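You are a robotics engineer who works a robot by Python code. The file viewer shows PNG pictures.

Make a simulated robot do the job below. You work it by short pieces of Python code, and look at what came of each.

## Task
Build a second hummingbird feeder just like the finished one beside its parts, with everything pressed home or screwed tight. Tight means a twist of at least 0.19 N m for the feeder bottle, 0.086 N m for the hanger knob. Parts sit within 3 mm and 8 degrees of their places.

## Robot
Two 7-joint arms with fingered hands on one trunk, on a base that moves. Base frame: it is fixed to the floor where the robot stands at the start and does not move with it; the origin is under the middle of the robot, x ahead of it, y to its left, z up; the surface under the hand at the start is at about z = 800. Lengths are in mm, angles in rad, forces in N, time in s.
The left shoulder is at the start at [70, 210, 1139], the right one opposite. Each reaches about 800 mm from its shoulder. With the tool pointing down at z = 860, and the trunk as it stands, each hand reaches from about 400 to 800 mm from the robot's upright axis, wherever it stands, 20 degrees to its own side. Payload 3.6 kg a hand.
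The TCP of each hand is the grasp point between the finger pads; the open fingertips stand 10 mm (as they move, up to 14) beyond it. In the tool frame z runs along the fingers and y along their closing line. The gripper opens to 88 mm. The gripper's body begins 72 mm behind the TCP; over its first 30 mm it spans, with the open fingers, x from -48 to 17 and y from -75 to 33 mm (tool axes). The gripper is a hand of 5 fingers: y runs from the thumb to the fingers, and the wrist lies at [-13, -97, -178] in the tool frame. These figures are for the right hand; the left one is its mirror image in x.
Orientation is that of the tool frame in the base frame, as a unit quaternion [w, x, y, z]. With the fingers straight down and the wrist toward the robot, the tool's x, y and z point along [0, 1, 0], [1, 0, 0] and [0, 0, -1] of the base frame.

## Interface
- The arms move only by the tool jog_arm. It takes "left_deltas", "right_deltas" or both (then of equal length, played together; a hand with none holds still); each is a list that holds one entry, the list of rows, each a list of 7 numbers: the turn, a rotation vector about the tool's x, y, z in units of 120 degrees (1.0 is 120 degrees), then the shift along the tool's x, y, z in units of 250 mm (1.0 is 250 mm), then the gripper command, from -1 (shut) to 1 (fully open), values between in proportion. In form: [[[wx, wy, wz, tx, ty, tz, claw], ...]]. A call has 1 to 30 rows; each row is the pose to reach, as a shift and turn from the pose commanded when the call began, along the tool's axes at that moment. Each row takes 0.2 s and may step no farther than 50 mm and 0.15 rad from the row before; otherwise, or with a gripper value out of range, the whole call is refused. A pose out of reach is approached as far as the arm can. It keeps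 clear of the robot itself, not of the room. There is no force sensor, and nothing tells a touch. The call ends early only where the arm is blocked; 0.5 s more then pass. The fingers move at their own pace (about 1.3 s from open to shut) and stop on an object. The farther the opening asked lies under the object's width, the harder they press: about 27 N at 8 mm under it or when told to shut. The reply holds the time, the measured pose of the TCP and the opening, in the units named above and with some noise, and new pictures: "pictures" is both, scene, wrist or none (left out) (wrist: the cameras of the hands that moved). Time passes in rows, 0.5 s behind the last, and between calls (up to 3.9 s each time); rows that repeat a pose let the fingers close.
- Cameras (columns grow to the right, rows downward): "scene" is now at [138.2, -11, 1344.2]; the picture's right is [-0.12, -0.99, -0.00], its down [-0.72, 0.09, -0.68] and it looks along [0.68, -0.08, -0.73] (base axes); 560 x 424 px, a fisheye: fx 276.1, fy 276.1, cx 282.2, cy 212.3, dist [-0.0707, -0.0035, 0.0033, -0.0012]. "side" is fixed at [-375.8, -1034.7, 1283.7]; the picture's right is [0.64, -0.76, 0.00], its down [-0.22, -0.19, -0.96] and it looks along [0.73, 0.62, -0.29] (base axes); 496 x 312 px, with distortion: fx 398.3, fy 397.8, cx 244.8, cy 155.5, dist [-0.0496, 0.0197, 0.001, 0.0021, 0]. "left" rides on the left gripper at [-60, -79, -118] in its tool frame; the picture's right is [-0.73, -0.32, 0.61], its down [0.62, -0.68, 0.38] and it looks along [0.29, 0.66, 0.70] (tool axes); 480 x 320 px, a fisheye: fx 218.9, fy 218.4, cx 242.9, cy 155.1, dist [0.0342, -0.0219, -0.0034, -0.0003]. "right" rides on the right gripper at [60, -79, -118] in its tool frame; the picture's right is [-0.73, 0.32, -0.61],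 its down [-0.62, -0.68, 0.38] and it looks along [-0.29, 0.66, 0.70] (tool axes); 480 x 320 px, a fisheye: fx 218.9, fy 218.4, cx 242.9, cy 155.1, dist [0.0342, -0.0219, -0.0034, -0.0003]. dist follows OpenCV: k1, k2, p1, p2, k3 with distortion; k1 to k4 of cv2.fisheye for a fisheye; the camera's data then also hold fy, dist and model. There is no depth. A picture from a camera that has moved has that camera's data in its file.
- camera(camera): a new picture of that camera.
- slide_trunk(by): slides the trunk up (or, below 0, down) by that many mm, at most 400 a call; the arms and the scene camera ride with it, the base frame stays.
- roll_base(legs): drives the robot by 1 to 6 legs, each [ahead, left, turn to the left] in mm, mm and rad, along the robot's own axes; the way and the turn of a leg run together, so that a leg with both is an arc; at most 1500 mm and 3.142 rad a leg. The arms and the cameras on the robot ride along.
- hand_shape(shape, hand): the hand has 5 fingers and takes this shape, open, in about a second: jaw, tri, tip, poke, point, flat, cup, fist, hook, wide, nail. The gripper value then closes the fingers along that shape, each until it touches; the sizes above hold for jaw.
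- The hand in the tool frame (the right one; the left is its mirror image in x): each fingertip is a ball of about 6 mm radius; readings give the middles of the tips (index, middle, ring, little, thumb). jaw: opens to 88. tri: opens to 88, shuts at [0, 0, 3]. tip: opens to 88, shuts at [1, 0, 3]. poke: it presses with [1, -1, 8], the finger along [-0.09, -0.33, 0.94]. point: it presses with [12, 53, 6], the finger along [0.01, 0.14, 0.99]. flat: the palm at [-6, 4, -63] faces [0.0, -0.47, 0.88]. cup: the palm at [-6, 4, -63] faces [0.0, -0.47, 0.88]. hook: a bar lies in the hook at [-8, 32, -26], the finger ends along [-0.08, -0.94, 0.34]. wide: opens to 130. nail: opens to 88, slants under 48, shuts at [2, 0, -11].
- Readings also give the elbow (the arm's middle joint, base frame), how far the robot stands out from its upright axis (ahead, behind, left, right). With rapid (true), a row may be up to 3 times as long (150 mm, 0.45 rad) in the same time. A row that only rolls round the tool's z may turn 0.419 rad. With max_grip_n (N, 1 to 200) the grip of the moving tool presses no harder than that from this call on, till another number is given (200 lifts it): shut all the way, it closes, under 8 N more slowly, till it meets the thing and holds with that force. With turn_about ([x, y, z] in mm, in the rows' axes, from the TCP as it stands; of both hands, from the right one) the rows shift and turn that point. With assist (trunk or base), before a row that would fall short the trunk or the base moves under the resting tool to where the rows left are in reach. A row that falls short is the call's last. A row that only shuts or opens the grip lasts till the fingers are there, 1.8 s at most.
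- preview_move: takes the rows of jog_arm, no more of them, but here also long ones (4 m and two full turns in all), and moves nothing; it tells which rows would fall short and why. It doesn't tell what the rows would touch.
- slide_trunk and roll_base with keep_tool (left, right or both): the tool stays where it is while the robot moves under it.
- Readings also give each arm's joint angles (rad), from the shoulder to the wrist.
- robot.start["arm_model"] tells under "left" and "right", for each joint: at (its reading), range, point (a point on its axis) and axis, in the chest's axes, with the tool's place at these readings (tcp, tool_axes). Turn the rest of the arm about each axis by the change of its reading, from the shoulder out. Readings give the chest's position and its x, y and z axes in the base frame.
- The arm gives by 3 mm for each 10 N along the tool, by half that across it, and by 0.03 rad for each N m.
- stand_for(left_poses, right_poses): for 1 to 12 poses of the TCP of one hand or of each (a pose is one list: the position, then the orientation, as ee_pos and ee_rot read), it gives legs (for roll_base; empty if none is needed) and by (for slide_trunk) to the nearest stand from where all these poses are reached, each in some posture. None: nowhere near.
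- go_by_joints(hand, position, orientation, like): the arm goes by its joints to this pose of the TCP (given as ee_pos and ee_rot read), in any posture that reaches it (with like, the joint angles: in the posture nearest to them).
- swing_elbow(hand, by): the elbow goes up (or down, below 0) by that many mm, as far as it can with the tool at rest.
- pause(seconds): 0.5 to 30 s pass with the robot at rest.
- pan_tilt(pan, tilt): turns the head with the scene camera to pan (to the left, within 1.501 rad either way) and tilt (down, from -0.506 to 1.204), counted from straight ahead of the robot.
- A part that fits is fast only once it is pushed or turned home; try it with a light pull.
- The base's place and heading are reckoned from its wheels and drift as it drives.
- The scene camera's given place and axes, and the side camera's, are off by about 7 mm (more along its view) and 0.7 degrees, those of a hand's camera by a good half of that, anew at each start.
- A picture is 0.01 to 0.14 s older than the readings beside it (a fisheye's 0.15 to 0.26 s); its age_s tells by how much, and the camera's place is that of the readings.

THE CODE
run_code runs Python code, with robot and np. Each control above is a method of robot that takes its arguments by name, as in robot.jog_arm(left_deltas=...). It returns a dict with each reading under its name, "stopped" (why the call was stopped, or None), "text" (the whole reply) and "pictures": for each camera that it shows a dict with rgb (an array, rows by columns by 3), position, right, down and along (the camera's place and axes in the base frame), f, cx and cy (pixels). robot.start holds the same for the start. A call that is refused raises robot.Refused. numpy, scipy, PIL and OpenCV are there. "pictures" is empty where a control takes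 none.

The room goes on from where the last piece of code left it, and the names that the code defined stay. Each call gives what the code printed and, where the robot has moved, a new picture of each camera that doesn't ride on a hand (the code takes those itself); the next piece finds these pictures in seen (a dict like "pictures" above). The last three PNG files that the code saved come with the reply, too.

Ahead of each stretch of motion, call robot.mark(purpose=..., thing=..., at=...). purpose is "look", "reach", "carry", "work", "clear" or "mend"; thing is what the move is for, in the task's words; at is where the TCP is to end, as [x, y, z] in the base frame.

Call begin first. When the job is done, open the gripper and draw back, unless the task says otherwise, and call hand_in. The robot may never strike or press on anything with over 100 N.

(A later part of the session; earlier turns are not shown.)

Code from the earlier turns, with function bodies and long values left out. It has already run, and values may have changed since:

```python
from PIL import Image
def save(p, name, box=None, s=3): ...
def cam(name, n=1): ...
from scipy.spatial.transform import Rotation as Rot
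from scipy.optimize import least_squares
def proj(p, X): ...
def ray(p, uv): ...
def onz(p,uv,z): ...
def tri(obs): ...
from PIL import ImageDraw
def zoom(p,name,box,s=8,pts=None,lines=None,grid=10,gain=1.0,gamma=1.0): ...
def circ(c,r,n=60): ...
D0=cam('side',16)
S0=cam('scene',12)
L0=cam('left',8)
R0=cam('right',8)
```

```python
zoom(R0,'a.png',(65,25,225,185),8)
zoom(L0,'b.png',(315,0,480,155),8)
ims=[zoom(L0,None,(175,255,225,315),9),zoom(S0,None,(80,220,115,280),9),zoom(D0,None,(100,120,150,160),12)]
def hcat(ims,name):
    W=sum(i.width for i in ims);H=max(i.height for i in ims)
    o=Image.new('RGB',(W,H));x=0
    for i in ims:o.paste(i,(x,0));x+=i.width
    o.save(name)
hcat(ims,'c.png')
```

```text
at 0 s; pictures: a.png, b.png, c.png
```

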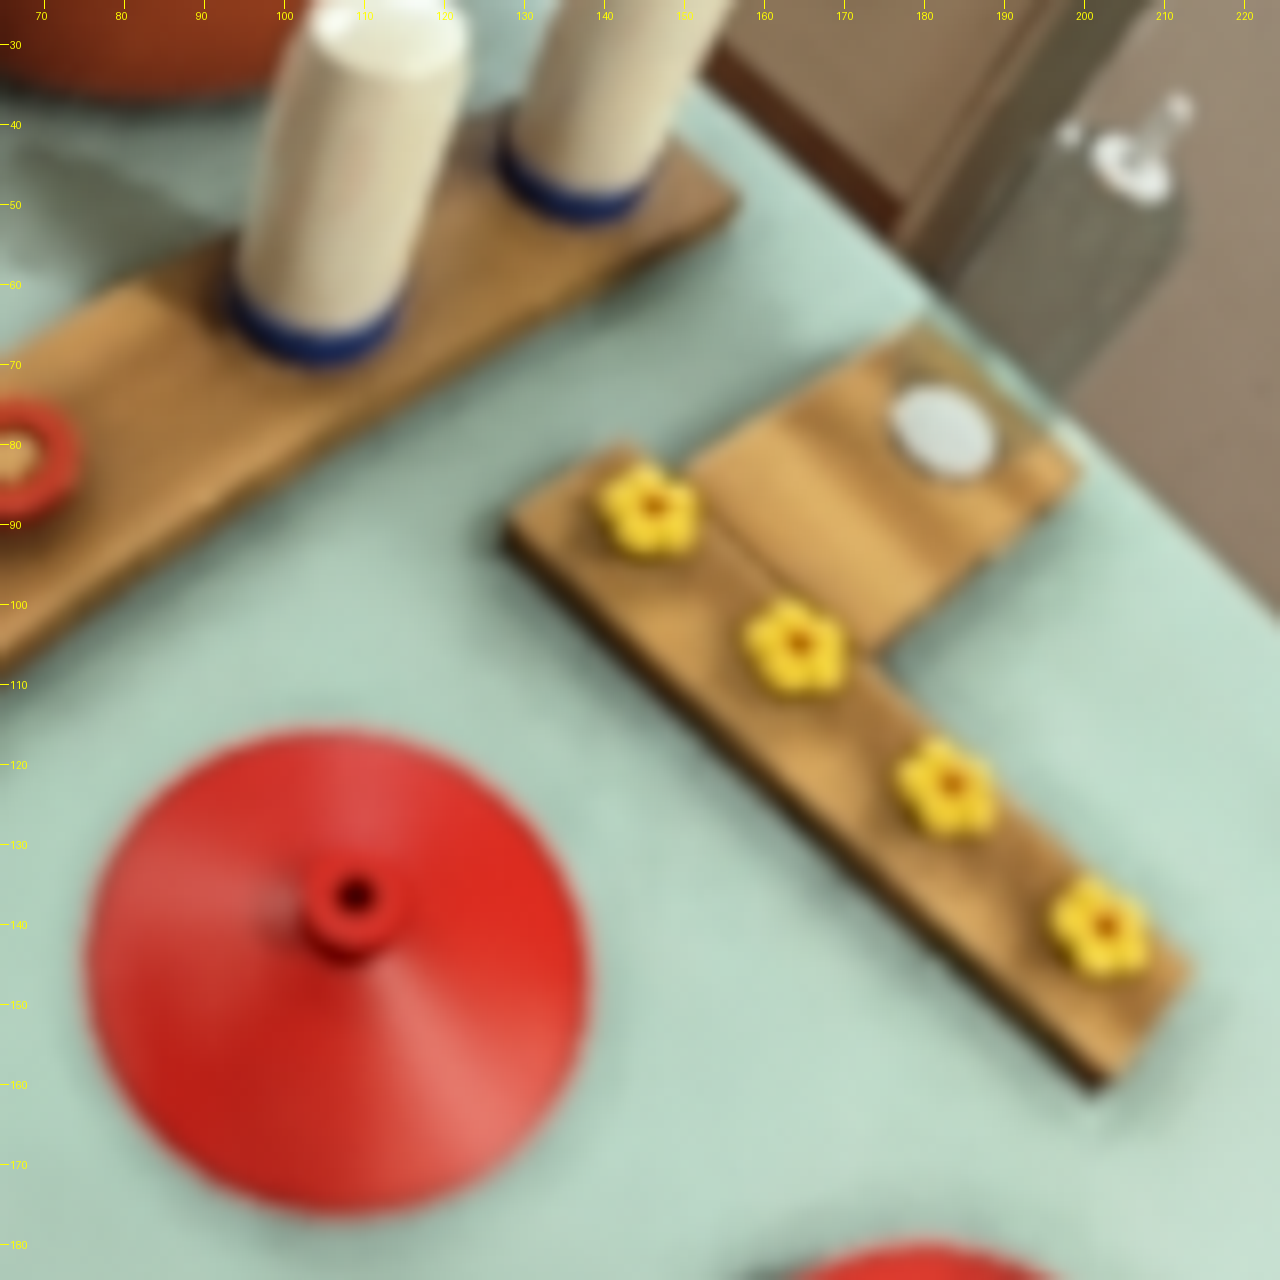

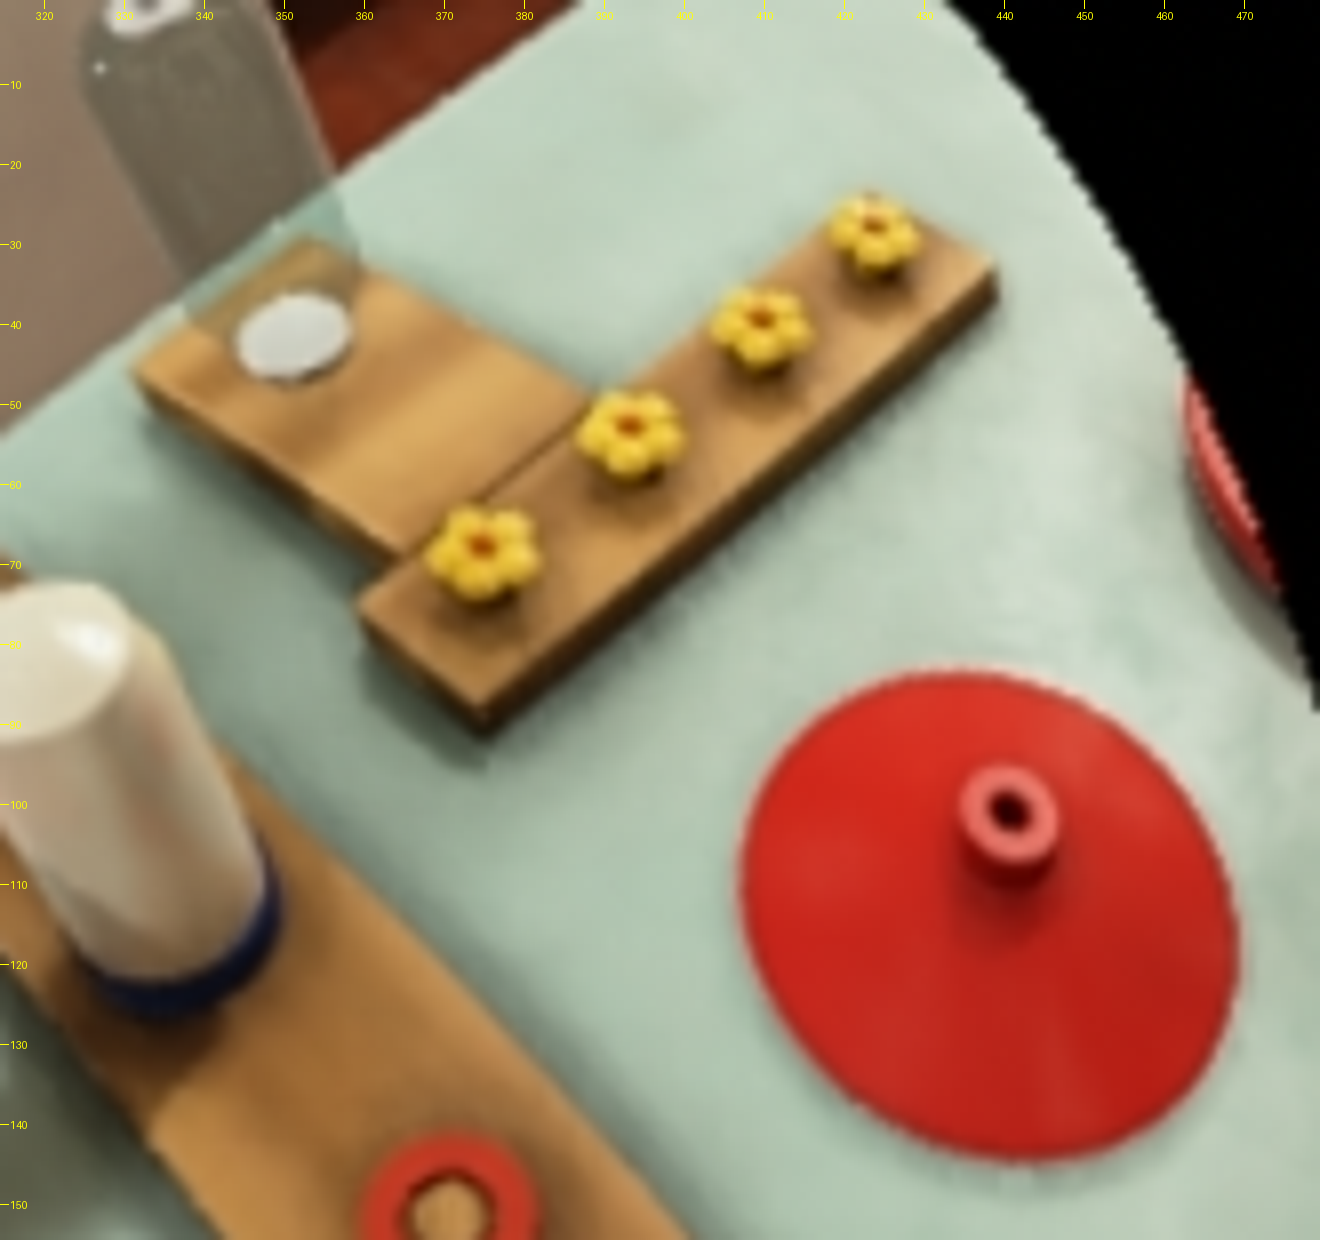

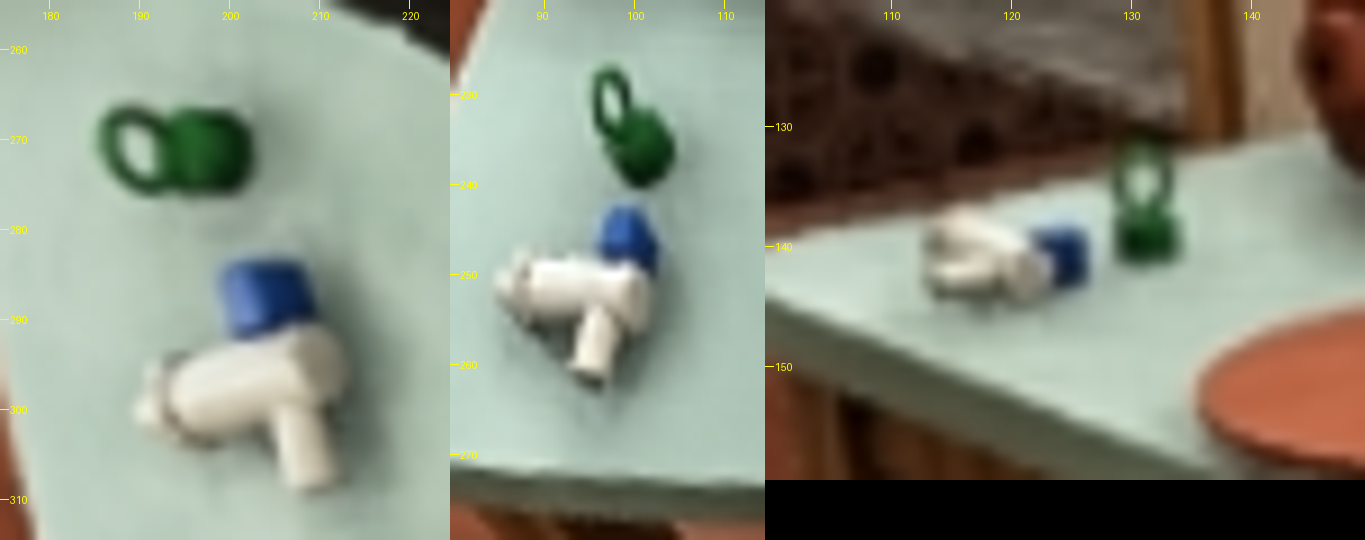

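```python
PIC={'S0':('scene',S0),'D0':('side',D0),'L0':('left',L0),'R0':('right',R0)}
OBS={
'F1':dict(S0=(287.8,182.6),R0=(146.2,87.6),L0=(374.7,67.8),D0=(246.1,153.9)),
'F2':dict(S0=(307.6,182.2),R0=(164.4,104.8),L0=(393.2,52.7),D0=(257.6,157.0)),
'F3':dict(S0=(326.9,181.3),R0=(183.5,122.4),L0=(409.6,39.4),D0=(269.9,160.5)),
'F4':dict(S0=(345.8,180.5),R0=(202.7,140.2),L0=(423.6,27.7),D0=(282.5,164.3)),
'roof':dict(S0=(306.7,219.1),R0=(108.9,136.3),L0=(440.5,100.7),D0=(224.6,163.8)),
'neck':dict(S0=(293.2,161.9),R0=(182.4,78.2),L0=(351.2,41.4),D0=(271.6,151.3)),
'stud':dict(S0=(294.7,122.3),R0=(211.9,37.8),D0=(272.8,114.6)),
'btop':dict(S0=(294.3,129.5),R0=(206,45.2),D0=(272.5,122.3)),
'sock':dict(S0=(379.7,216.1),R0=(187.5,210.0),D0=(267.0,178.4)),
'PA':dict(S0=(370.5,204.6),R0=(194.1,188.1),D0=(273.4,174.6)),
'PB':dict(S0=(393.4,212.7),R0=(208.7,219.8),D0=(281.0,182.3)),
'PC':dict(S0=(389.2,230.1),R0=(179.6,234.0),D0=(259.7,184.3)),
'PD':dict(S0=(365.0,221.4),R0=(164.2,199.5),D0=(253.3,177.0)),
'hub':dict(S0=(449.6,211.2),R0=(278.0,270.3),D0=(346.3,207.7)),
'loop':dict(L0=(189.6,271.2),S0=(97.3,231.0),D0=(130.8,134.8)),
'sp1':dict(S0=(444.3,228.0),R0=(253.0,283.0),D0=(317.5,209.0)),
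'sp2':dict(S0=(468.8,223.3),R0=(285.4,299.6),D0=(355.0,222.2)),
'sp3':dict(S0=(453.3,197.7),R0=(296.8,260.0),D0=(375.5,208.4)),
'sp4':dict(S0=(429.3,199.6),D0=(338.8,196.3)),
'blue':dict(S0=(480.5,215.2),R0=(306.5,300.3),D0=(386.3,225.0)),
'nut1':dict(S0=(243.6,220.3),R0=(66.0,81.5),L0=(370.6,151.7),D0=(198.6,155.3)),
'mF1':dict(S0=(409.8,159.0),D0=(365.7,171.4)),
'mF2':dict(S0=(412.2,150.2),D0=(384.7,169.8)),
'mF3':dict(S0=(428.6,157.7),D0=(396.2,177.4)),
'mF4':dict(S0=(427.0,166.3),D0=(376.6,179.0)),
}
CAMS=['scene','side','left','right']
COR={c:np.zeros(6) for c in CAMS}
def fix(p,c,cor=None):
    if cor is None: cor=COR[c]
    Rm=np.array([p['right'],p['down'],p['along']]).T
    u,_,vt=np.linalg.svd(Rm);Rm=u@vt
    q=dict(p); q['position']=p['position']+Rm@cor[3:]
    R2=Rm@Rot.from_rotvec(cor[:3]).as_matrix()
    q['right'],q['down'],q['along']=R2.T
    return q
SIG={'scene':[.007,.007,.007,4,4,6],'side':[.007,.007,.007,4,4,6],'left':[.005,.005,.005,2.3,2.3,3.5],'right':[.005,.005,.005,2.3,2.3,3.5]}
def bundle(extra=None):
    names=list(OBS)
    X0=np.array([tri([(fix(PIC[k][1],PIC[k][0]),uv) for k,uv in OBS[n].items()])[0] for n in names])
    def res(x,det=False):
        cor={c:x[6*i:6*i+6] for i,c in enumerate(CAMS)}
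        X=x[24:].reshape(-1,3)
        P={k:fix(p,c,cor[c]) for k,(c,p) in PIC.items()}
        r=[]
        for n,Xi in zip(names,X):
            for k,uv in OBS[n].items():
                e=(proj(P[k],Xi)[0]-uv); r+=list(e/0.35)
                if det and np.abs(e).max()>.6: print(n,k,e.round(2))
        for c in CAMS: r+=list(cor[c]/SIG[c])
        if extra: r+=list(extra(dict(zip(names,X)),P))
        return np.array(r)
    s=least_squares(res,np.r_[np.concatenate([COR[c] for c in CAMS]),X0.ravel()],loss='soft_l1',x_scale='jac')
    res(s.x,True)
    for i,c in enumerate(CAMS): COR[c]=s.x[6*i:6*i+6].copy(); print(c,COR[c][:3].round(4),COR[c][3:].round(1))
    return dict(zip(names,s.x[24:].reshape(-1,3)))
def ex(X,P):
    r=[(X[a][2]-X['F1'][2])/.3 for a in ['F2','F3','F4']]
    r+=[(X[a][2]-X['PA'][2])/.3 for a in ['PB','PC','PD']]
    r+=[(X[a][2]-X['mF1'][2])/.3 for a in ['mF2','mF3','mF4']]
    r+=list((X['stud'][:2]-X['neck'][:2])/.7)
    return r
PT=bundle(ex)
for n,v in PT.items(): print(n,v.round(1))
```

```text
sp1 S0 [-0.  -0.8]
sp3 S0 [0.3  0.71]
scene [0.0036 0.0124 0.0079] [ 1.8  0.8 -6.5]
side [-0.0098 -0.0008 -0.0024] [0.1 0.5 2.5]
left [-0.0006  0.0041  0.0048] [1.4 1.9 9.5]
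right [ 0.0107 -0.0007 -0.0018] [ 2.7 -1.7 -2.5]
F1 [ 726.1 -111.7  833.6]
F2 [ 722.7 -169.4  833.6]
F3 [ 719.7 -227.2  833.6]
F4 [ 716.5 -285.1  833.5]
roof [ 578.4 -137.5  837.3]
neck [ 838.5 -147.5  823.9]
stud [ 838.6 -147.8  969.4]
btop [ 840.8 -147.2  943. ]
sock [ 561.  -334.2  837.3]
PA [ 608.3 -324.8  834.3]
PB [ 570.4 -381.8  834.2]
PC [ 514.  -343.8  834.3]
PD [ 551.7 -287.6  834.2]
hub [ 561.6 -606.1  819. ]
loop [612.7 471.3 831.9]
sp1 [ 506.3 -547.7  815.9]
sp2 [ 501.3 -660.9  817.3]
sp3 [ 616.3 -666.5  815.9]
sp4 [ 621.  -552.4  817.9]
blue [ 518.9 -734.1  826.3]
nut1 [603.   18.9 829.4]
mF1 [ 793.  -555.8  849.1]
mF2 [ 846.7 -597.4  849.1]
mF3 [ 801.5 -651.4  849.1]
mF4 [ 750.2 -609.9  849.1]
at 0 s; pictures: none, as the robot has not moved
```

```python
S=fix(S0,'scene');D=fix(D0,'side');L=fix(L0,'left');R=fix(R0,'right')
bc=PT['sock'][:2]; hc=PT['hub'][:2]; rc=PT['roof'][:2]; nc=PT['neck'][:2]
mc=np.mean([PT['mF%d'%i] for i in (1,2,3,4)],0)[:2]
print(mc)
lines=[circ([*bc,820],63),circ([*bc,837.3],18),circ([*bc,837.3],12),circ([*hc,817],81),circ([*hc,819],24),circ([*hc,819],18),circ([*rc,801],68),circ([*rc,837.3],11)]
lines+=[circ([*PT[k][:2],834.3],7.5) for k in ['PA','PB','PC','PD']]
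lines+=[circ([*PT[k][:2],830],15) for k in ['F1','F2','F3','F4']]
lines+=[circ([*nc,z],r) for z,r in [(824,15),(850,26),(930,26),(943,12)]]
lines+=[circ([*mc,z],r) for z,r in [(820,63),(826,81),(936,68),(970,11),(985,11),(850,26),(930,26)]]
zoom(D,'a.png',(200,105,420,230),7,lines=lines)
zoom(R,'b.png',(70,25,320,315),5,lines=lines)
zoom(S,'c.png',(270,115,485,255),7,lines=lines)
```

```text
[ 797.84769188 -603.61042257]
at 0 s; pictures: a.png, b.png, c.png
```

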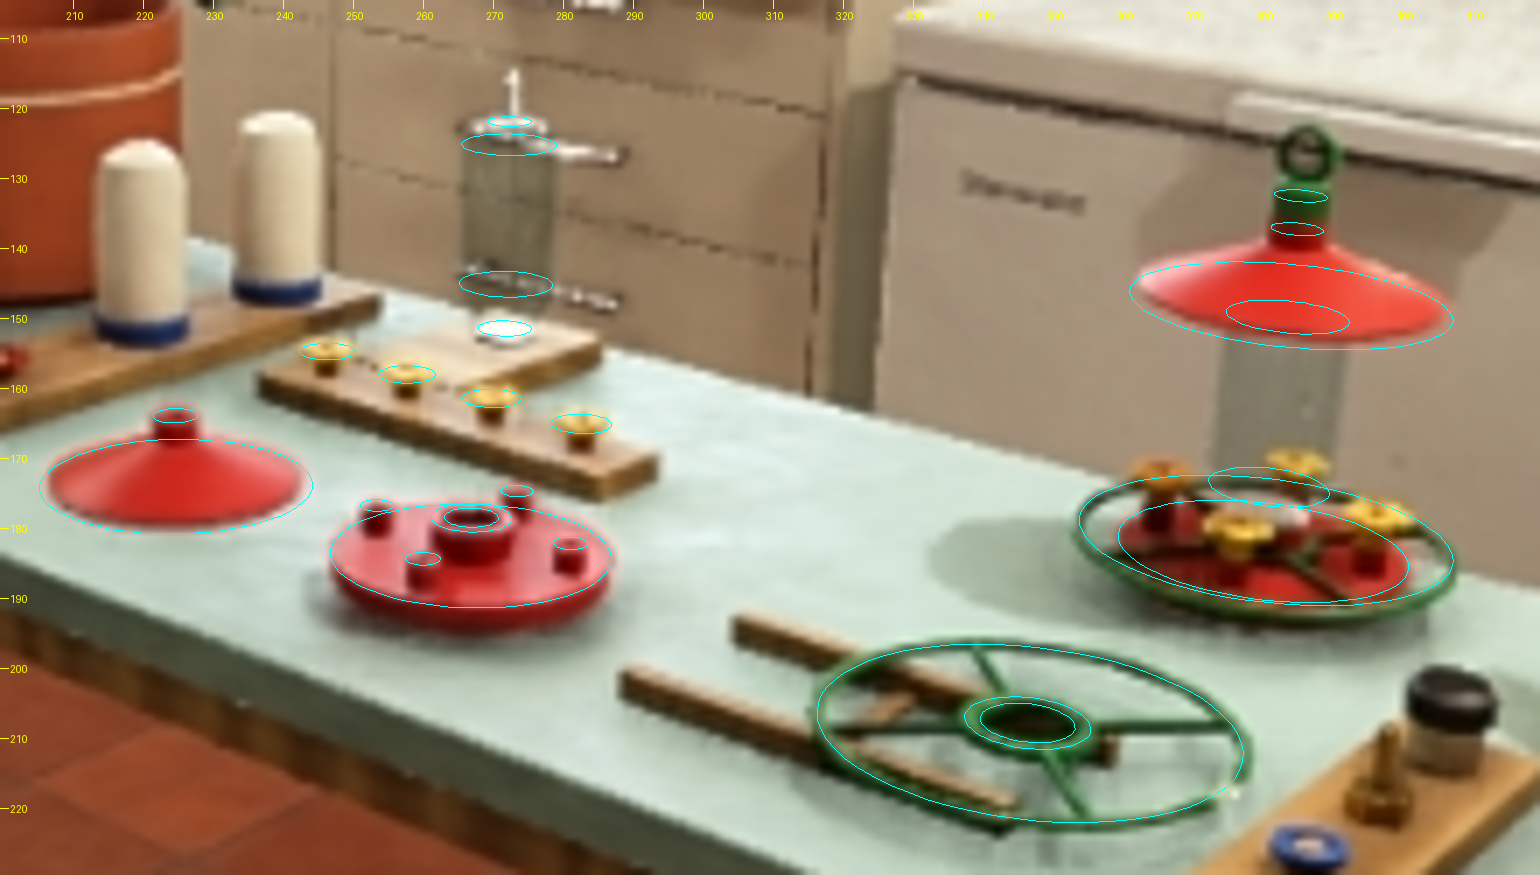

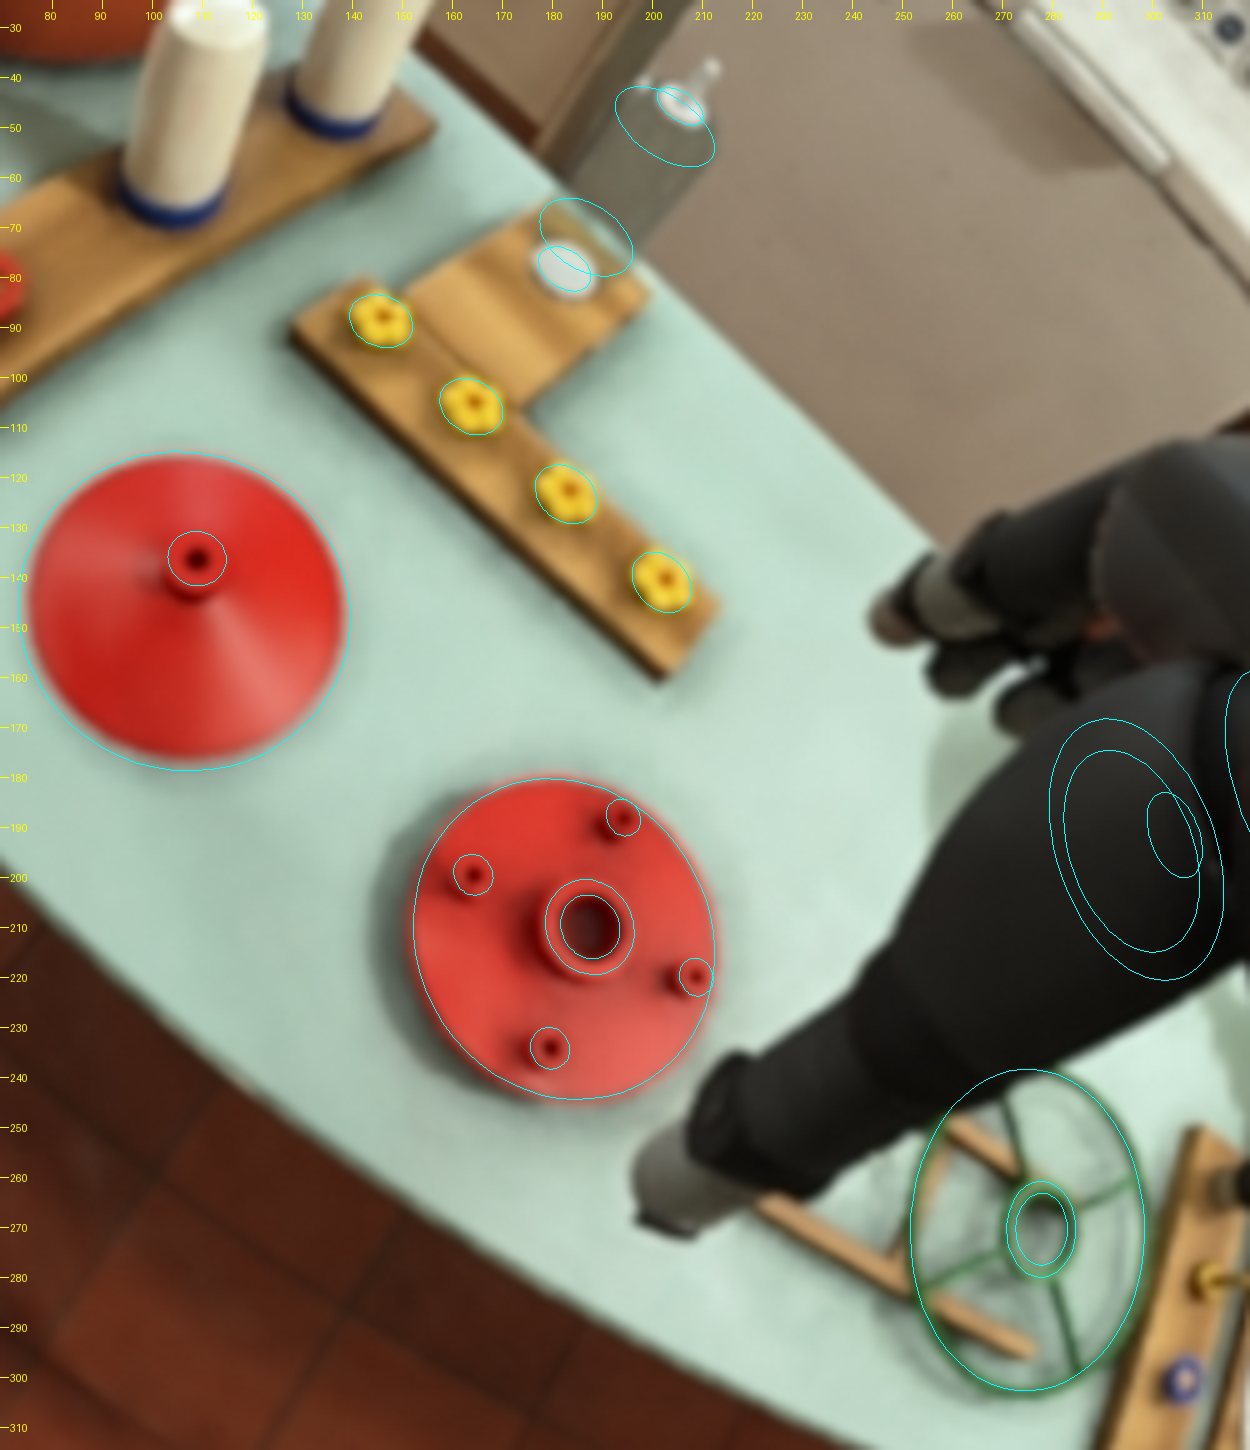

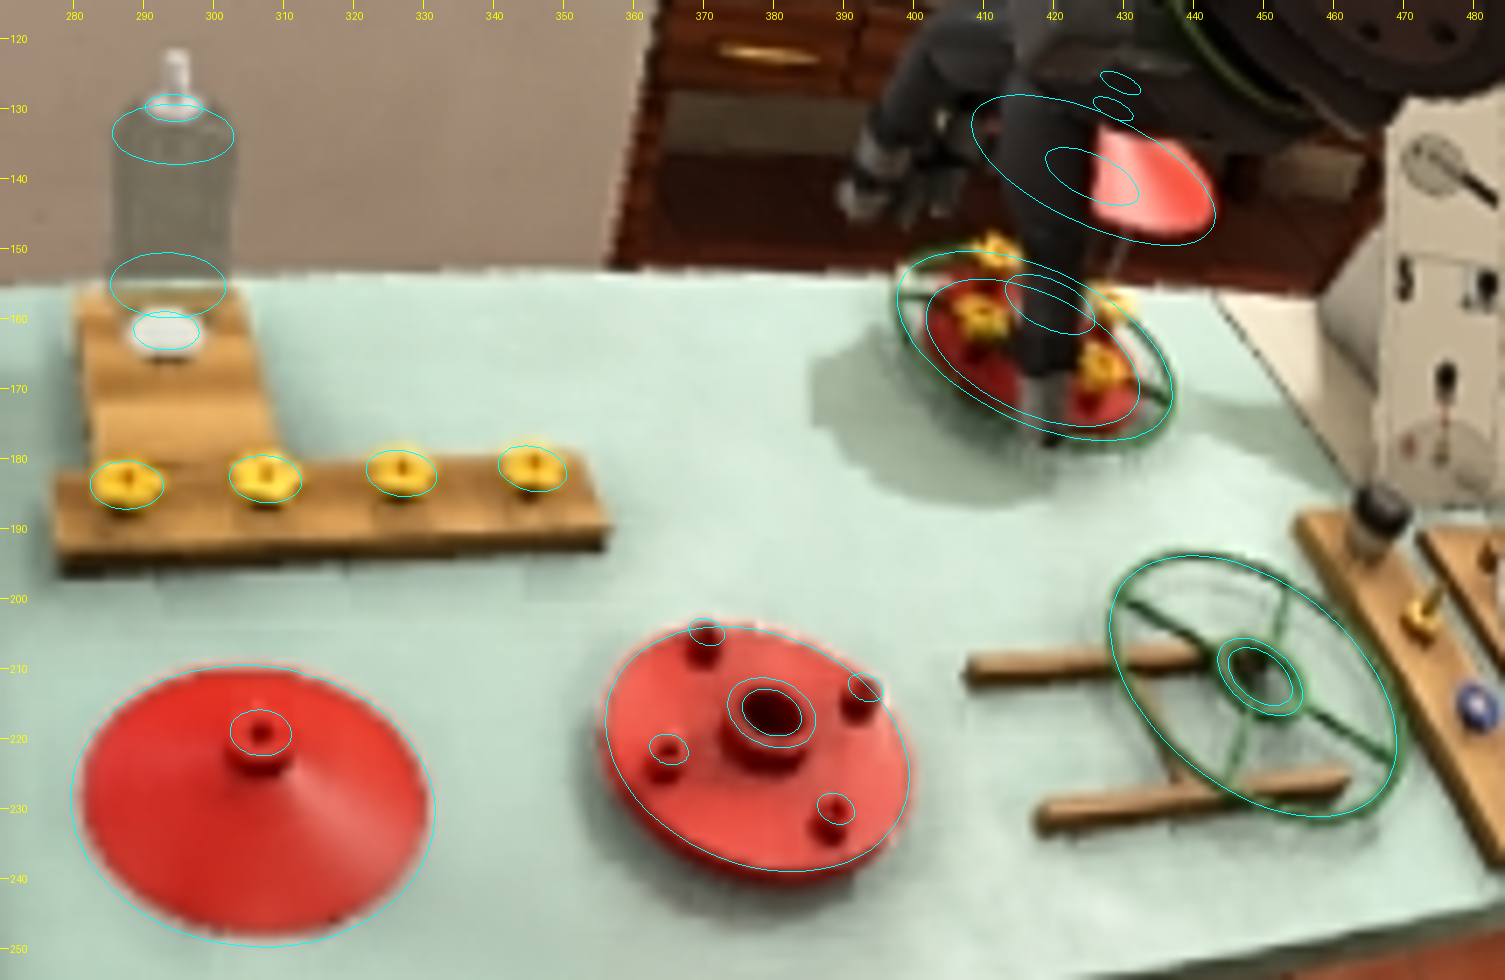

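```python
r=robot.camera(camera='right'); print(r.keys()); print(r['text'][:600])
AM=robot.start['arm_model']
def fk(hand,q,allp=False):
    m=AM[hand]; Rm=np.eye(3); t=np.zeros(3); pts=[];axs=[]
    for i in range(7):
        a=np.array(m['axis'][i]);a=a/np.linalg.norm(a); p=np.array(m['point'][i])
        pts.append(Rm@p+t); axs.append(Rm@a)
        Ri=Rot.from_rotvec(a*(q[i]-m['at'][i])).as_matrix()
        t=t+Rm@(p-Ri@p); Rm=Rm@Ri
    T=np.array(m['tool_axes']).T; u,_,vt=np.linalg.svd(T);T=u@vt
    P=Rm@np.array(m['tcp'])+t
    if allp: return P,Rm@T,np.array(pts),np.array(axs)
    return P,Rm@T
def ik(hand,P,Rt,q0,it=60,marg=0.03):
    rg=np.array(AM[hand]['range']); lo=rg[:,0]+marg; hi=rg[:,1]-marg
    q=np.clip(np.array(q0,float),lo,hi)
    for k in range(it):
        p,Rm,pts,axs=fk(hand,q,True)
        e=np.r_[(P-p)/300,Rot.from_matrix(Rt@Rm.T).as_rotvec()]
        if np.abs(e).max()<1e-3: return q,True
        J=np.vstack([np.cross(axs,p-pts).T/300,axs.T])
        fr=np.ones(7,bool)
        for _ in range(3):
            Jf=J*fr; dq=Jf.T@np.linalg.solve(Jf@Jf.T+1e-3*np.eye(6),e)
            bad=((q+dq<lo)&(q<=lo+1e-6))|((q+dq>hi)&(q>=hi-1e-6))
            if not (bad&fr).any(): break
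            fr&=~bad
        n=np.abs(dq).max()
        if n>.4:dq*=.4/n
        q=np.clip(q+dq,lo,hi)
    return q,False
R_DOWN=np.array([[0,1,0],[1,0,0],[0,0,-1.]]).T
def RD(yaw=0,pitch=0,roll=0):
    # yaw about vertical (deg, to the left), pitch: fingers lean forward, roll: about the tool's y
    return Rot.from_euler('z',yaw,degrees=True).as_matrix()@Rot.from_euler('y',-pitch,degrees=True).as_matrix()@R_DOWN@Rot.from_euler('y',roll,degrees=True).as_matrix()
def quat(Rm):
    x,y,z,w=Rot.from_matrix(Rm).as_quat();return [w,x,y,z]
def mat(q): return Rot.from_quat([q[1],q[2],q[3],q[0]]).as_matrix()
for uv in [(67,270),(262,274),(400,259),(546,228)]: print('front',onz(S,uv,800).round())
for uv in [(230,158),(330,153),(442,156)]: print('back',onz(S,uv,800).round())
for uv in [(225,405),(275,391),(330,405)]: print('robot base',onz(S,uv,250).round())
# scan of yaw ranges for tool-down at positions relative to the chest
def yawrange(hand,P,pitch=0):
    out=[]
    seeds=[AM[hand]['at'],[0.8,0.9,-0.6 if hand=='left' else 0.6,1.6,0,0,0],[0.2,1.9,0,1.6,1.5,-.8,.8]]
    for y in range(-120,181,15):
        yy=y if hand=='right' else -y
        out.append(any(ik(hand,np.array(P,float),RD(yy,pitch),s)[1] for s in seeds))
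    return ''.join('#' if o else '.' for o in out)
print('yaw -120..180 step 15')
for z in (-310,-210,-140):
  for x in (420,480,560,640,720):
    print(z,x,[ (y,yawrange('right',[x,y,z])) for y in (-400,-200,0,150)])
```

```text
dict_keys(['stopped', 'text', 'taken', 'pictures'])
taken
front [495. 589. 800.]
front [458. -12. 800.]
front [ 442. -360.  800.]
front [  393. -1235.   800.]
back [926.  59. 800.]
back [ 910. -293.  800.]
back [ 879. -801.  800.]
robot base [181. 199. 250.]
robot base [231.  -2. 250.]
robot base [ 131. -200.  250.]
yaw -120..180 step 15
-310 420 [(-400, '#################..##'), (-200, '......############...'), (0, '.........#########...'), (150, '.........#########...')]
-310 480 [(-400, '..##############.....'), (-200, '........##########...'), (0, '.........#########...'), (150, '..........##.#####...')]
-310 560 [(-400, '##############.......'), (-200, '........#########....'), (0, '.........###..###....'), (150, '.......#.####........')]
-310 640 [(-400, '..########...........'), (-200, '.....######..........'), (0, '.....#.######........'), (150, '.........###.........')]
-310 720 [(-400, '......##.............'), (-200, '.....######..........'), (0, '.....................'), (150, '.....................')]
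-210 420 [(-400, '#################...#'), (-200, '.....##############..'), (0, '...........#######...'), (150, '..............####...')]
-210 480 [(-400, '.##############......'), (-200, '.....#############...'), (0, '.........#...#####...'), (150, '..........#....###...')]
-210 560 [(-400, '#.############.......'), (-200, '......########.......'), (0, '.........##..........'), (150, '.......#####.........')]
-210 640 [(-400, '.#########...........'), (-200, '........###..........'), (0, '.....##..###.........'), (150, '........#####........')]
-210 720 [(-400, '.....####............'), (-200, '....#######..........'), (0, '.......####..........'), (150, '.....................')]
-140 420 [(-400, '.###############.....'), (-200, '.....#############...'), (0, '............######...'), (150, '...............###...')]
-140 480 [(-400, '..#############......'), (-200, '.....############....'), (0, '..............####...'), (150, '................##...')]
-140 560 [(-400, '#..###########.......'), (-200, '......#########......'), (0, '.........##..........'), (150, '.......#####.........')]
-140 640 [(-400, '..#########..........'), (-200, '........####.........'), (0, '......##.###.........'), (150, '........#####........')]
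-140 720 [(-400, '.....####............'), (-200, '....#######..........'), (0, '.......####..........'), (150, '.....................')]
at 0 s; pictures: none, as the robot has not moved
```

```python
def nrm(v): v=np.array(v,float); return v/np.linalg.norm(v,axis=-1,keepdims=True)
def rv(a,t): return Rot.from_rotvec(np.outer(np.atleast_1d(t),a)).as_matrix()
def sp1(a,u,v):
    u=u-np.outer(u@a,a) if u.ndim>1 else (u-(u@a)*a)[None]; v=v-np.outer(v@a,a) if v.ndim>1 else (v-(v@a)*a)[None]
    return np.arctan2(np.cross(u,v)@a,(u*v).sum(1))
def dav(Rs,a1,a2,a3):
    v=Rs@a3; k=v@a1
    A=a1@a3-(a1@a2)*(a2@a3); B=a1@np.cross(a2,a3); C=k-(a1@a2)*(a2@a3)
    h=np.hypot(A,B); ph=np.arctan2(B,A); d=np.arccos(np.clip(C/h,-1,1)); out=[]
    for s in (1,-1):
        t2=ph+s*d; R2=rv(a2,t2); t1=sp1(a1,R2@a3,v); R1=rv(a1,t1)
        R3=np.transpose(R1@R2,(0,2,1))@Rs; u=nrm(np.cross(a3,a2)); t3=sp1(a3,u,R3@u)
        out.append(np.stack([t1,t2,t3],1))
    return out
KM={}
for h in ('left','right'):
    m=AM[h]; ax=nrm(m['axis']); pt=np.array(m['point']); T=np.array(m['tool_axes']).T;u,_,vt=np.linalg.svd(T);T=u@vt
    Sh=pt[1];W=pt[5]; t4=np.linspace(*m['range'][3],300)
    Wq=pt[3]+rv(ax[3],t4-m['at'][3])@(W-pt[3]); dd=np.linalg.norm(Wq-Sh,axis=1)
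    i0=dd.argmax()
    KM[h]=dict(ax=ax,pt=pt,T=T,S=Sh,W=W,wt=T.T@(W-np.array(m['tcp'])),t4=t4[i0:],dd=dd[i0:],at=np.array(m['at']),rg=np.array(m['range']))
    print(h,KM[h]['wt'].round(1),dd.max(),dd.min(),t4[i0])
def ikall(h,P,Rt,n=120):
    k=KM[h]; W=np.array(P,float)+Rt@k['wt']; d=np.linalg.norm(W-k['S'])
    if d>k['dd'].max()-3 or d<k['dd'].min(): return np.zeros((0,7)),np.zeros(0),np.zeros((0,3))
    q4=np.interp(d,k['dd'][::-1],k['t4'][::-1]); R4=rv(k['ax'][3],q4-k['at'][3])[0]
    w0=k['pt'][3]+R4@(k['W']-k['pt'][3])-k['S']; w1=W-k['S']
    R0=Rot.align_vectors([w1],[w0])[0].as_matrix()
    Rs=rv(nrm(w1),np.linspace(-np.pi,np.pi,n,endpoint=False))@R0
    Rw=np.transpose(Rs@R4,(0,2,1))@Rt@k['T'].T
    El=k['S']+Rs@(k['pt'][3]-k['S'])
    Q=[];E=[]
    for a in dav(Rs,*k['ax'][:3]):
        for b in dav(Rw,*k['ax'][4:]):
            q=np.c_[a+k['at'][:3],np.full(n,q4),b+k['at'][4:]]
            mid=k['rg'].mean(1); q=(q-mid+np.pi)%(2*np.pi)-np.pi+mid
            Q.append(q);E.append(El)
    Q=np.vstack(Q);E=np.vstack(E); mg=np.minimum(Q-k['rg'][:,0],k['rg'][:,1]-Q).min(1)
    ok=mg>0
    return Q[ok],mg[ok],E[ok]
Q,mg,E=ikall('right',*fk('right',AM['right']['at'])); print(len(Q),np.abs(fk('right',Q[0])[0]-fk('right',AM['right']['at'])[0]).max())
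def marg(h,P,Rt,out=True):
    Q,mg,E=ikall(h,P,Rt,72)
    if out and len(Q):
        sg=1 if h=='left' else -1
        ok=(sg*E[:,1]>170); mg=mg[ok]
    return mg.max() if len(mg) else -1
def yawrange(hand,P,pitch=0,roll=0):
    return ''.join((lambda m:'#' if m>.15 else '+' if m>0 else '.')(marg(hand,P,RD(y if hand=='right' else -y,pitch,roll))) for y in range(-120,181,15))
print('yaw -120..180 step 15 (0 is the 9th)')
for z in (-400,-310,-210,-140):
  for x in (420,480,560,640,720):
    print(z,x,[ (y,yawrange('right',[x,y,z])) for y in (-400,-200,-50,100)])
```

```text
left [  12.6  -96.9 -177.8] 600.6882944109965 240.63617815168652 0.1923977591973244
right [ -12.5  -96.8 -177.8] 600.8539989741118 240.60024128016775 0.1923977591973244
64 0.06788736864979228
yaw -120..180 step 15 (0 is the 9th)
-400 420 [(-400, '++++#############++++'), (-200, '+++++++#############+'), (-50, '.....+++############+'), (100, '........+#########...')]
-400 480 [(-400, '+++############+.....'), (-200, '+++++#############+++'), (-50, '....+##############+.'), (100, '........#########....')]
-400 560 [(-400, '#############........'), (-200, '.+++############.....'), (-50, '....+###########.....'), (100, '.........#####.......')]
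-400 640 [(-400, '...########..........'), (-200, '...##########........'), (-50, '......#######........'), (100, '.....................')]
-400 720 [(-400, '.....................'), (-200, '.....................'), (-50, '.....................'), (100, '.....................')]
-310 420 [(-400, '++##############+++++'), (-200, '+++++++############++'), (-50, '....++##############+'), (100, '........+##########..')]
-310 480 [(-400, '.+++###########+.....'), (-200, '.+++++############+..'), (-50, '....+##############+.'), (100, '........+########+...')]
-310 560 [(-400, '#++###########.......'), (-200, '..+++###########+....'), (-50, '....+############....'), (100, '........#######......')]
-310 640 [(-400, '..##########.........'), (-200, '..++##########.......'), (-50, '.....#########.......'), (100, '.....................')]
-310 720 [(-400, '.....................'), (-200, '.....######..........'), (-50, '........##...........'), (100, '.....................')]
-210 420 [(-400, '++##############+...+'), (-200, '.+++++++++########++.'), (-50, '....+##############++'), (100, '........+##########..')]
-210 480 [(-400, '.++############+.....'), (-200, '..++++###########+...'), (-50, '....+#############+..'), (100, '........##########...')]
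-210 560 [(-400, '#+++##########.......'), (-200, '..+++###########+....'), (-50, '....+###########+....'), (100, '........########.....')]
-210 640 [(-400, '.+##########.........'), (-200, '...++#########+......'), (-50, '.....##########......'), (100, '..........###........')]
-210 720 [(-400, '.....####............'), (-200, '.....######..........'), (-50, '.......####..........'), (100, '.....................')]
-140 420 [(-400, '.++############+.....'), (-200, '..++++++++#######+...'), (-50, '...+##############++.'), (100, '........##########+..')]
-140 480 [(-400, '..+###########+......'), (-200, '...+++##########+....'), (-50, '....+############+...'), (100, '........#########+...')]
-140 560 [(-400, '+..+#########+.......'), (-200, '...++##########+.....'), (-50, '....+###########+....'), (100, '........########.....')]
-140 640 [(-400, '..##########.........'), (-200, '...++#########.......'), (-50, '.....+########+......'), (100, '..........##.........')]
-140 720 [(-400, '.....####............'), (-200, '.....######..........'), (-50, '.......####..........'), (100, '.....................')]
at 0 s; pictures: none, as the robot has not moved
```

```python
def yr(hand,P,st,pitch=0,roll=0,ys=range(-180,181,15)):
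    Rz=Rot.from_euler('z',-st[2],degrees=True).as_matrix()
    Pc=Rz@(np.array(P,float)-[st[0],st[1],1139+st[3]])
    return ''.join((lambda m:'#' if m>.15 else '+' if m>0 else '.')(marg(hand,Pc,Rz@RD(y,pitch,roll)))+('|' if y==0 else '') for y in ys)
for st in [(130,-200,0,0),(130,-240,0,0),(150,-230,0,0),(130,-240,0,-60)]:
    print(st)
    for n,h,P,ro in [('ring','right',[561,-606,818],0),('ringput','right',[561,-334,824],0),('F1','right',[726,-112,830],0),('F4','right',[716,-285,830],0),('PD','right',[552,-288,845],0),('PC','right',[514,-344,845],0),('holdB','right',[570,-382,845],50),
       ('bottle','left',[838,-147,920],0),('bottleup','left',[838,-147,970],0),('screw','left',[561,-334,940],0),('roof','left',[578,-137,832],0),('knobscrew','left',[561,-334,990],0),('knob','left',[612,471,812],0),('knobup','left',[612,471,900],0)]:
        print('  %-10s'%n,h[0],yr(h,P,st,0,ro))
```

```text
(130, -200, 0, 0)
  ring       r +#+++++######|#######+..++
  ringput    r ++++++++++++#|##########++
  F1         r ............#|#####.......
  F4         r ........+####|#######+....
  PD         r +++++++++++##|###########+
  PC         r #++++++++++++|++##########
  holdB      r .......#++###|####+.......
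  bottle     l .........####|##..........
  bottleup   l .........####|##..........
  screw      l ...#########.|............
  roof       l ++###########|###++......+
  knobscrew  l ...#########.|............
  knob       l ............#|#######.....
  knobup     l ...........##|########....
(130, -240, 0, 0)
  ring       r ++..++++#####|#######+++++
  ringput    r ++++++++++++#|###########+
  F1         r .............|.###........
  F4         r .........####|#######.....
  PD         r ++......++###|###########+
  PC         r #++++++++++++|++##########
  holdB      r .......+#+###|####+.......
  bottle     l .........####|##..........
  bottleup   l .........####|##..........
  screw      l ..+#########+|............
  roof       l ++###########|#+++++++++++
  knobscrew  l ..+##########|............
  knob       l .............|.#####......
  knobup     l .............|#######.....
(150, -230, 0, 0)
  ring       r #+++++++#####|#######++++#
  ringput    r ++++++++++++#|###########+
  F1         r .............|#####.......
  F4         r ........+####|########....
  PD         r ++++....+#+##|###########+
  PC         r #++++++++++++|+++#########
  holdB      r .......++++##|#####.......
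  bottle     l ........#####|###.........
  bottleup   l ........#####|###.........
  screw      l ..##########+|............
  roof       l +############|++++++++++++
  knobscrew  l ..+#########+|............
  knob       l .............|#######.....
  knobup     l ............#|########....
(130, -240, 0, -60)
  ring       r ++.++++######|########++++
  ringput    r +++++++++####|##########++
  F1         r .............|.###........
  F4         r ........+####|#######+....
  PD         r ++......+####|##########++
  PC         r +++++++###+++|+++########+
  holdB      r ........++++#|####+.......
  bottle     l .........####|##..........
  bottleup   l .........####|##..........
  screw      l ..+##########|............
  roof       l ++###########|###+++++...+
  knobscrew  l ...##########|............
  knob       l .............|#######.....
  knobup     l .............|#######.....
at 0 s; pictures: none, as the robot has not moved
```

```python
ps=[robot.camera(camera='right')['pictures']['right'] for i in range(8)]
print(np.std([p['position'] for p in ps],0), np.std([p['along'] for p in ps],0))
robot.mark(purpose='reach',thing='perch ring',at=[561,-606,818])
r=robot.roll_base(legs=[[141,-227,0.003]])
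print(r['text'])
r=robot.hand_shape(shape='tri',hand='right')
print(r['text'])
S1=cam('scene',10); R1=cam('right',8); L1=cam('left',8); D1=cam('side',8)
save(S1,'a.png',(120,40,560,340),3.4); save(R1,'b.png',None,3); save(L1,'c.png',None,3)
```

```text
[5.68434189e-14 2.84217094e-14 0.00000000e+00] [0. 0. 0.]
clock: 2.6
left_ee_pos: [673.8, -88.9, 1069.8]
left_ee_rot: [-0.001, 0.706, 0.708, 0.0]
left_grip_width: 87.8
left_shape: jaw
left_fingertips: [[-5.1, 48.8, 2.4], [8.8, 49.6, 2.1], [22.4, 50.0, -0.1], [35.3, 48.3, -16.3], [0.8, -50.1, 1.1]]
left_joint angles: [1.894, 0.785, -1.607, 1.948, 1.257, -1.414, 1.192]
left_elbow: [438.2, 178.6, 1214.2]
right_ee_pos: [628.1, -524.8, 1086.2]
right_ee_rot: [0.0, 0.706, 0.708, -0.001]
right_grip_width: 87.5
right_shape: jaw
right_fingertips: [[5.4, 48.7, 2.6], [-9.9, 50.1, 2.6], [-22.3, 49.9, 0.5], [-36.1, 47.7, -15.9], [-0.8, -50.3, 0.8]]
right_joint angles: [-0.199, 2.227, 0.3, 2.077, 1.684, -0.813, 0.841]
right_elbow: [277.3, -677.2, 1324.3]
trunk travel left (down, up): [-675.0, 265.0]
robot x, y, heading: [142.7, -229.0, 0.001]
stands out: [597.0, 267.0, 469.0, 527.0]
chest position: [144.1, -228.2, 1138.9]
chest axes: [[1.0, 0.0008, -0.0022], [-0.0008, 1.0, 0.0001], [0.0022, 0.0, 1.0]]
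head pan, tilt: [-0.124, 0.817]
clock: 3.5
left_ee_pos: [674.2, -89.2, 1069.6]
left_ee_rot: [-0.001, 0.706, 0.708, 0.0]
left_grip_width: 87.8
left_shape: jaw
left_fingertips: [[-5.1, 48.8, 2.4], [8.8, 49.6, 2.1], [22.4, 50.0, -0.1], [35.3, 48.3, -16.3], [0.8, -50.1, 1.1]]
left_joint angles: [1.894, 0.785, -1.607, 1.948, 1.257, -1.414, 1.192]
left_elbow: [438.2, 178.6, 1214.2]
right_ee_pos: [628.5, -525.1, 1085.9]
right_ee_rot: [-0.001, 0.706, 0.708, 0.0]
right_grip_width: 86.2
right_shape: tri
right_fingertips: [[6.8, 49.8, 2.0], [-7.7, 50.4, 2.8], [-20.0, -6.6, -41.4], [-31.1, -7.0, -47.4], [-0.8, -50.3, 0.8]]
right_joint angles: [-0.201, 2.229, 0.3, 2.077, 1.684, -0.813, 0.841]
right_elbow: [278.1, -673.8, 1319.3]
trunk travel left (down, up): [-675.0, 265.0]
robot x, y, heading: [142.6, -229.0, 0.001]
stands out: [597.0, 267.0, 468.0, 527.0]
chest position: [144.5, -228.6, 1138.9]
chest axes: [[1.0, 0.0009, -0.0025], [-0.0009, 1.0, 0.0004], [0.0025, -0.0004, 1.0]]
head pan, tilt: [-0.124, 0.817]
at 4 s; pictures: scene, side, a.png, b.png, c.png
```

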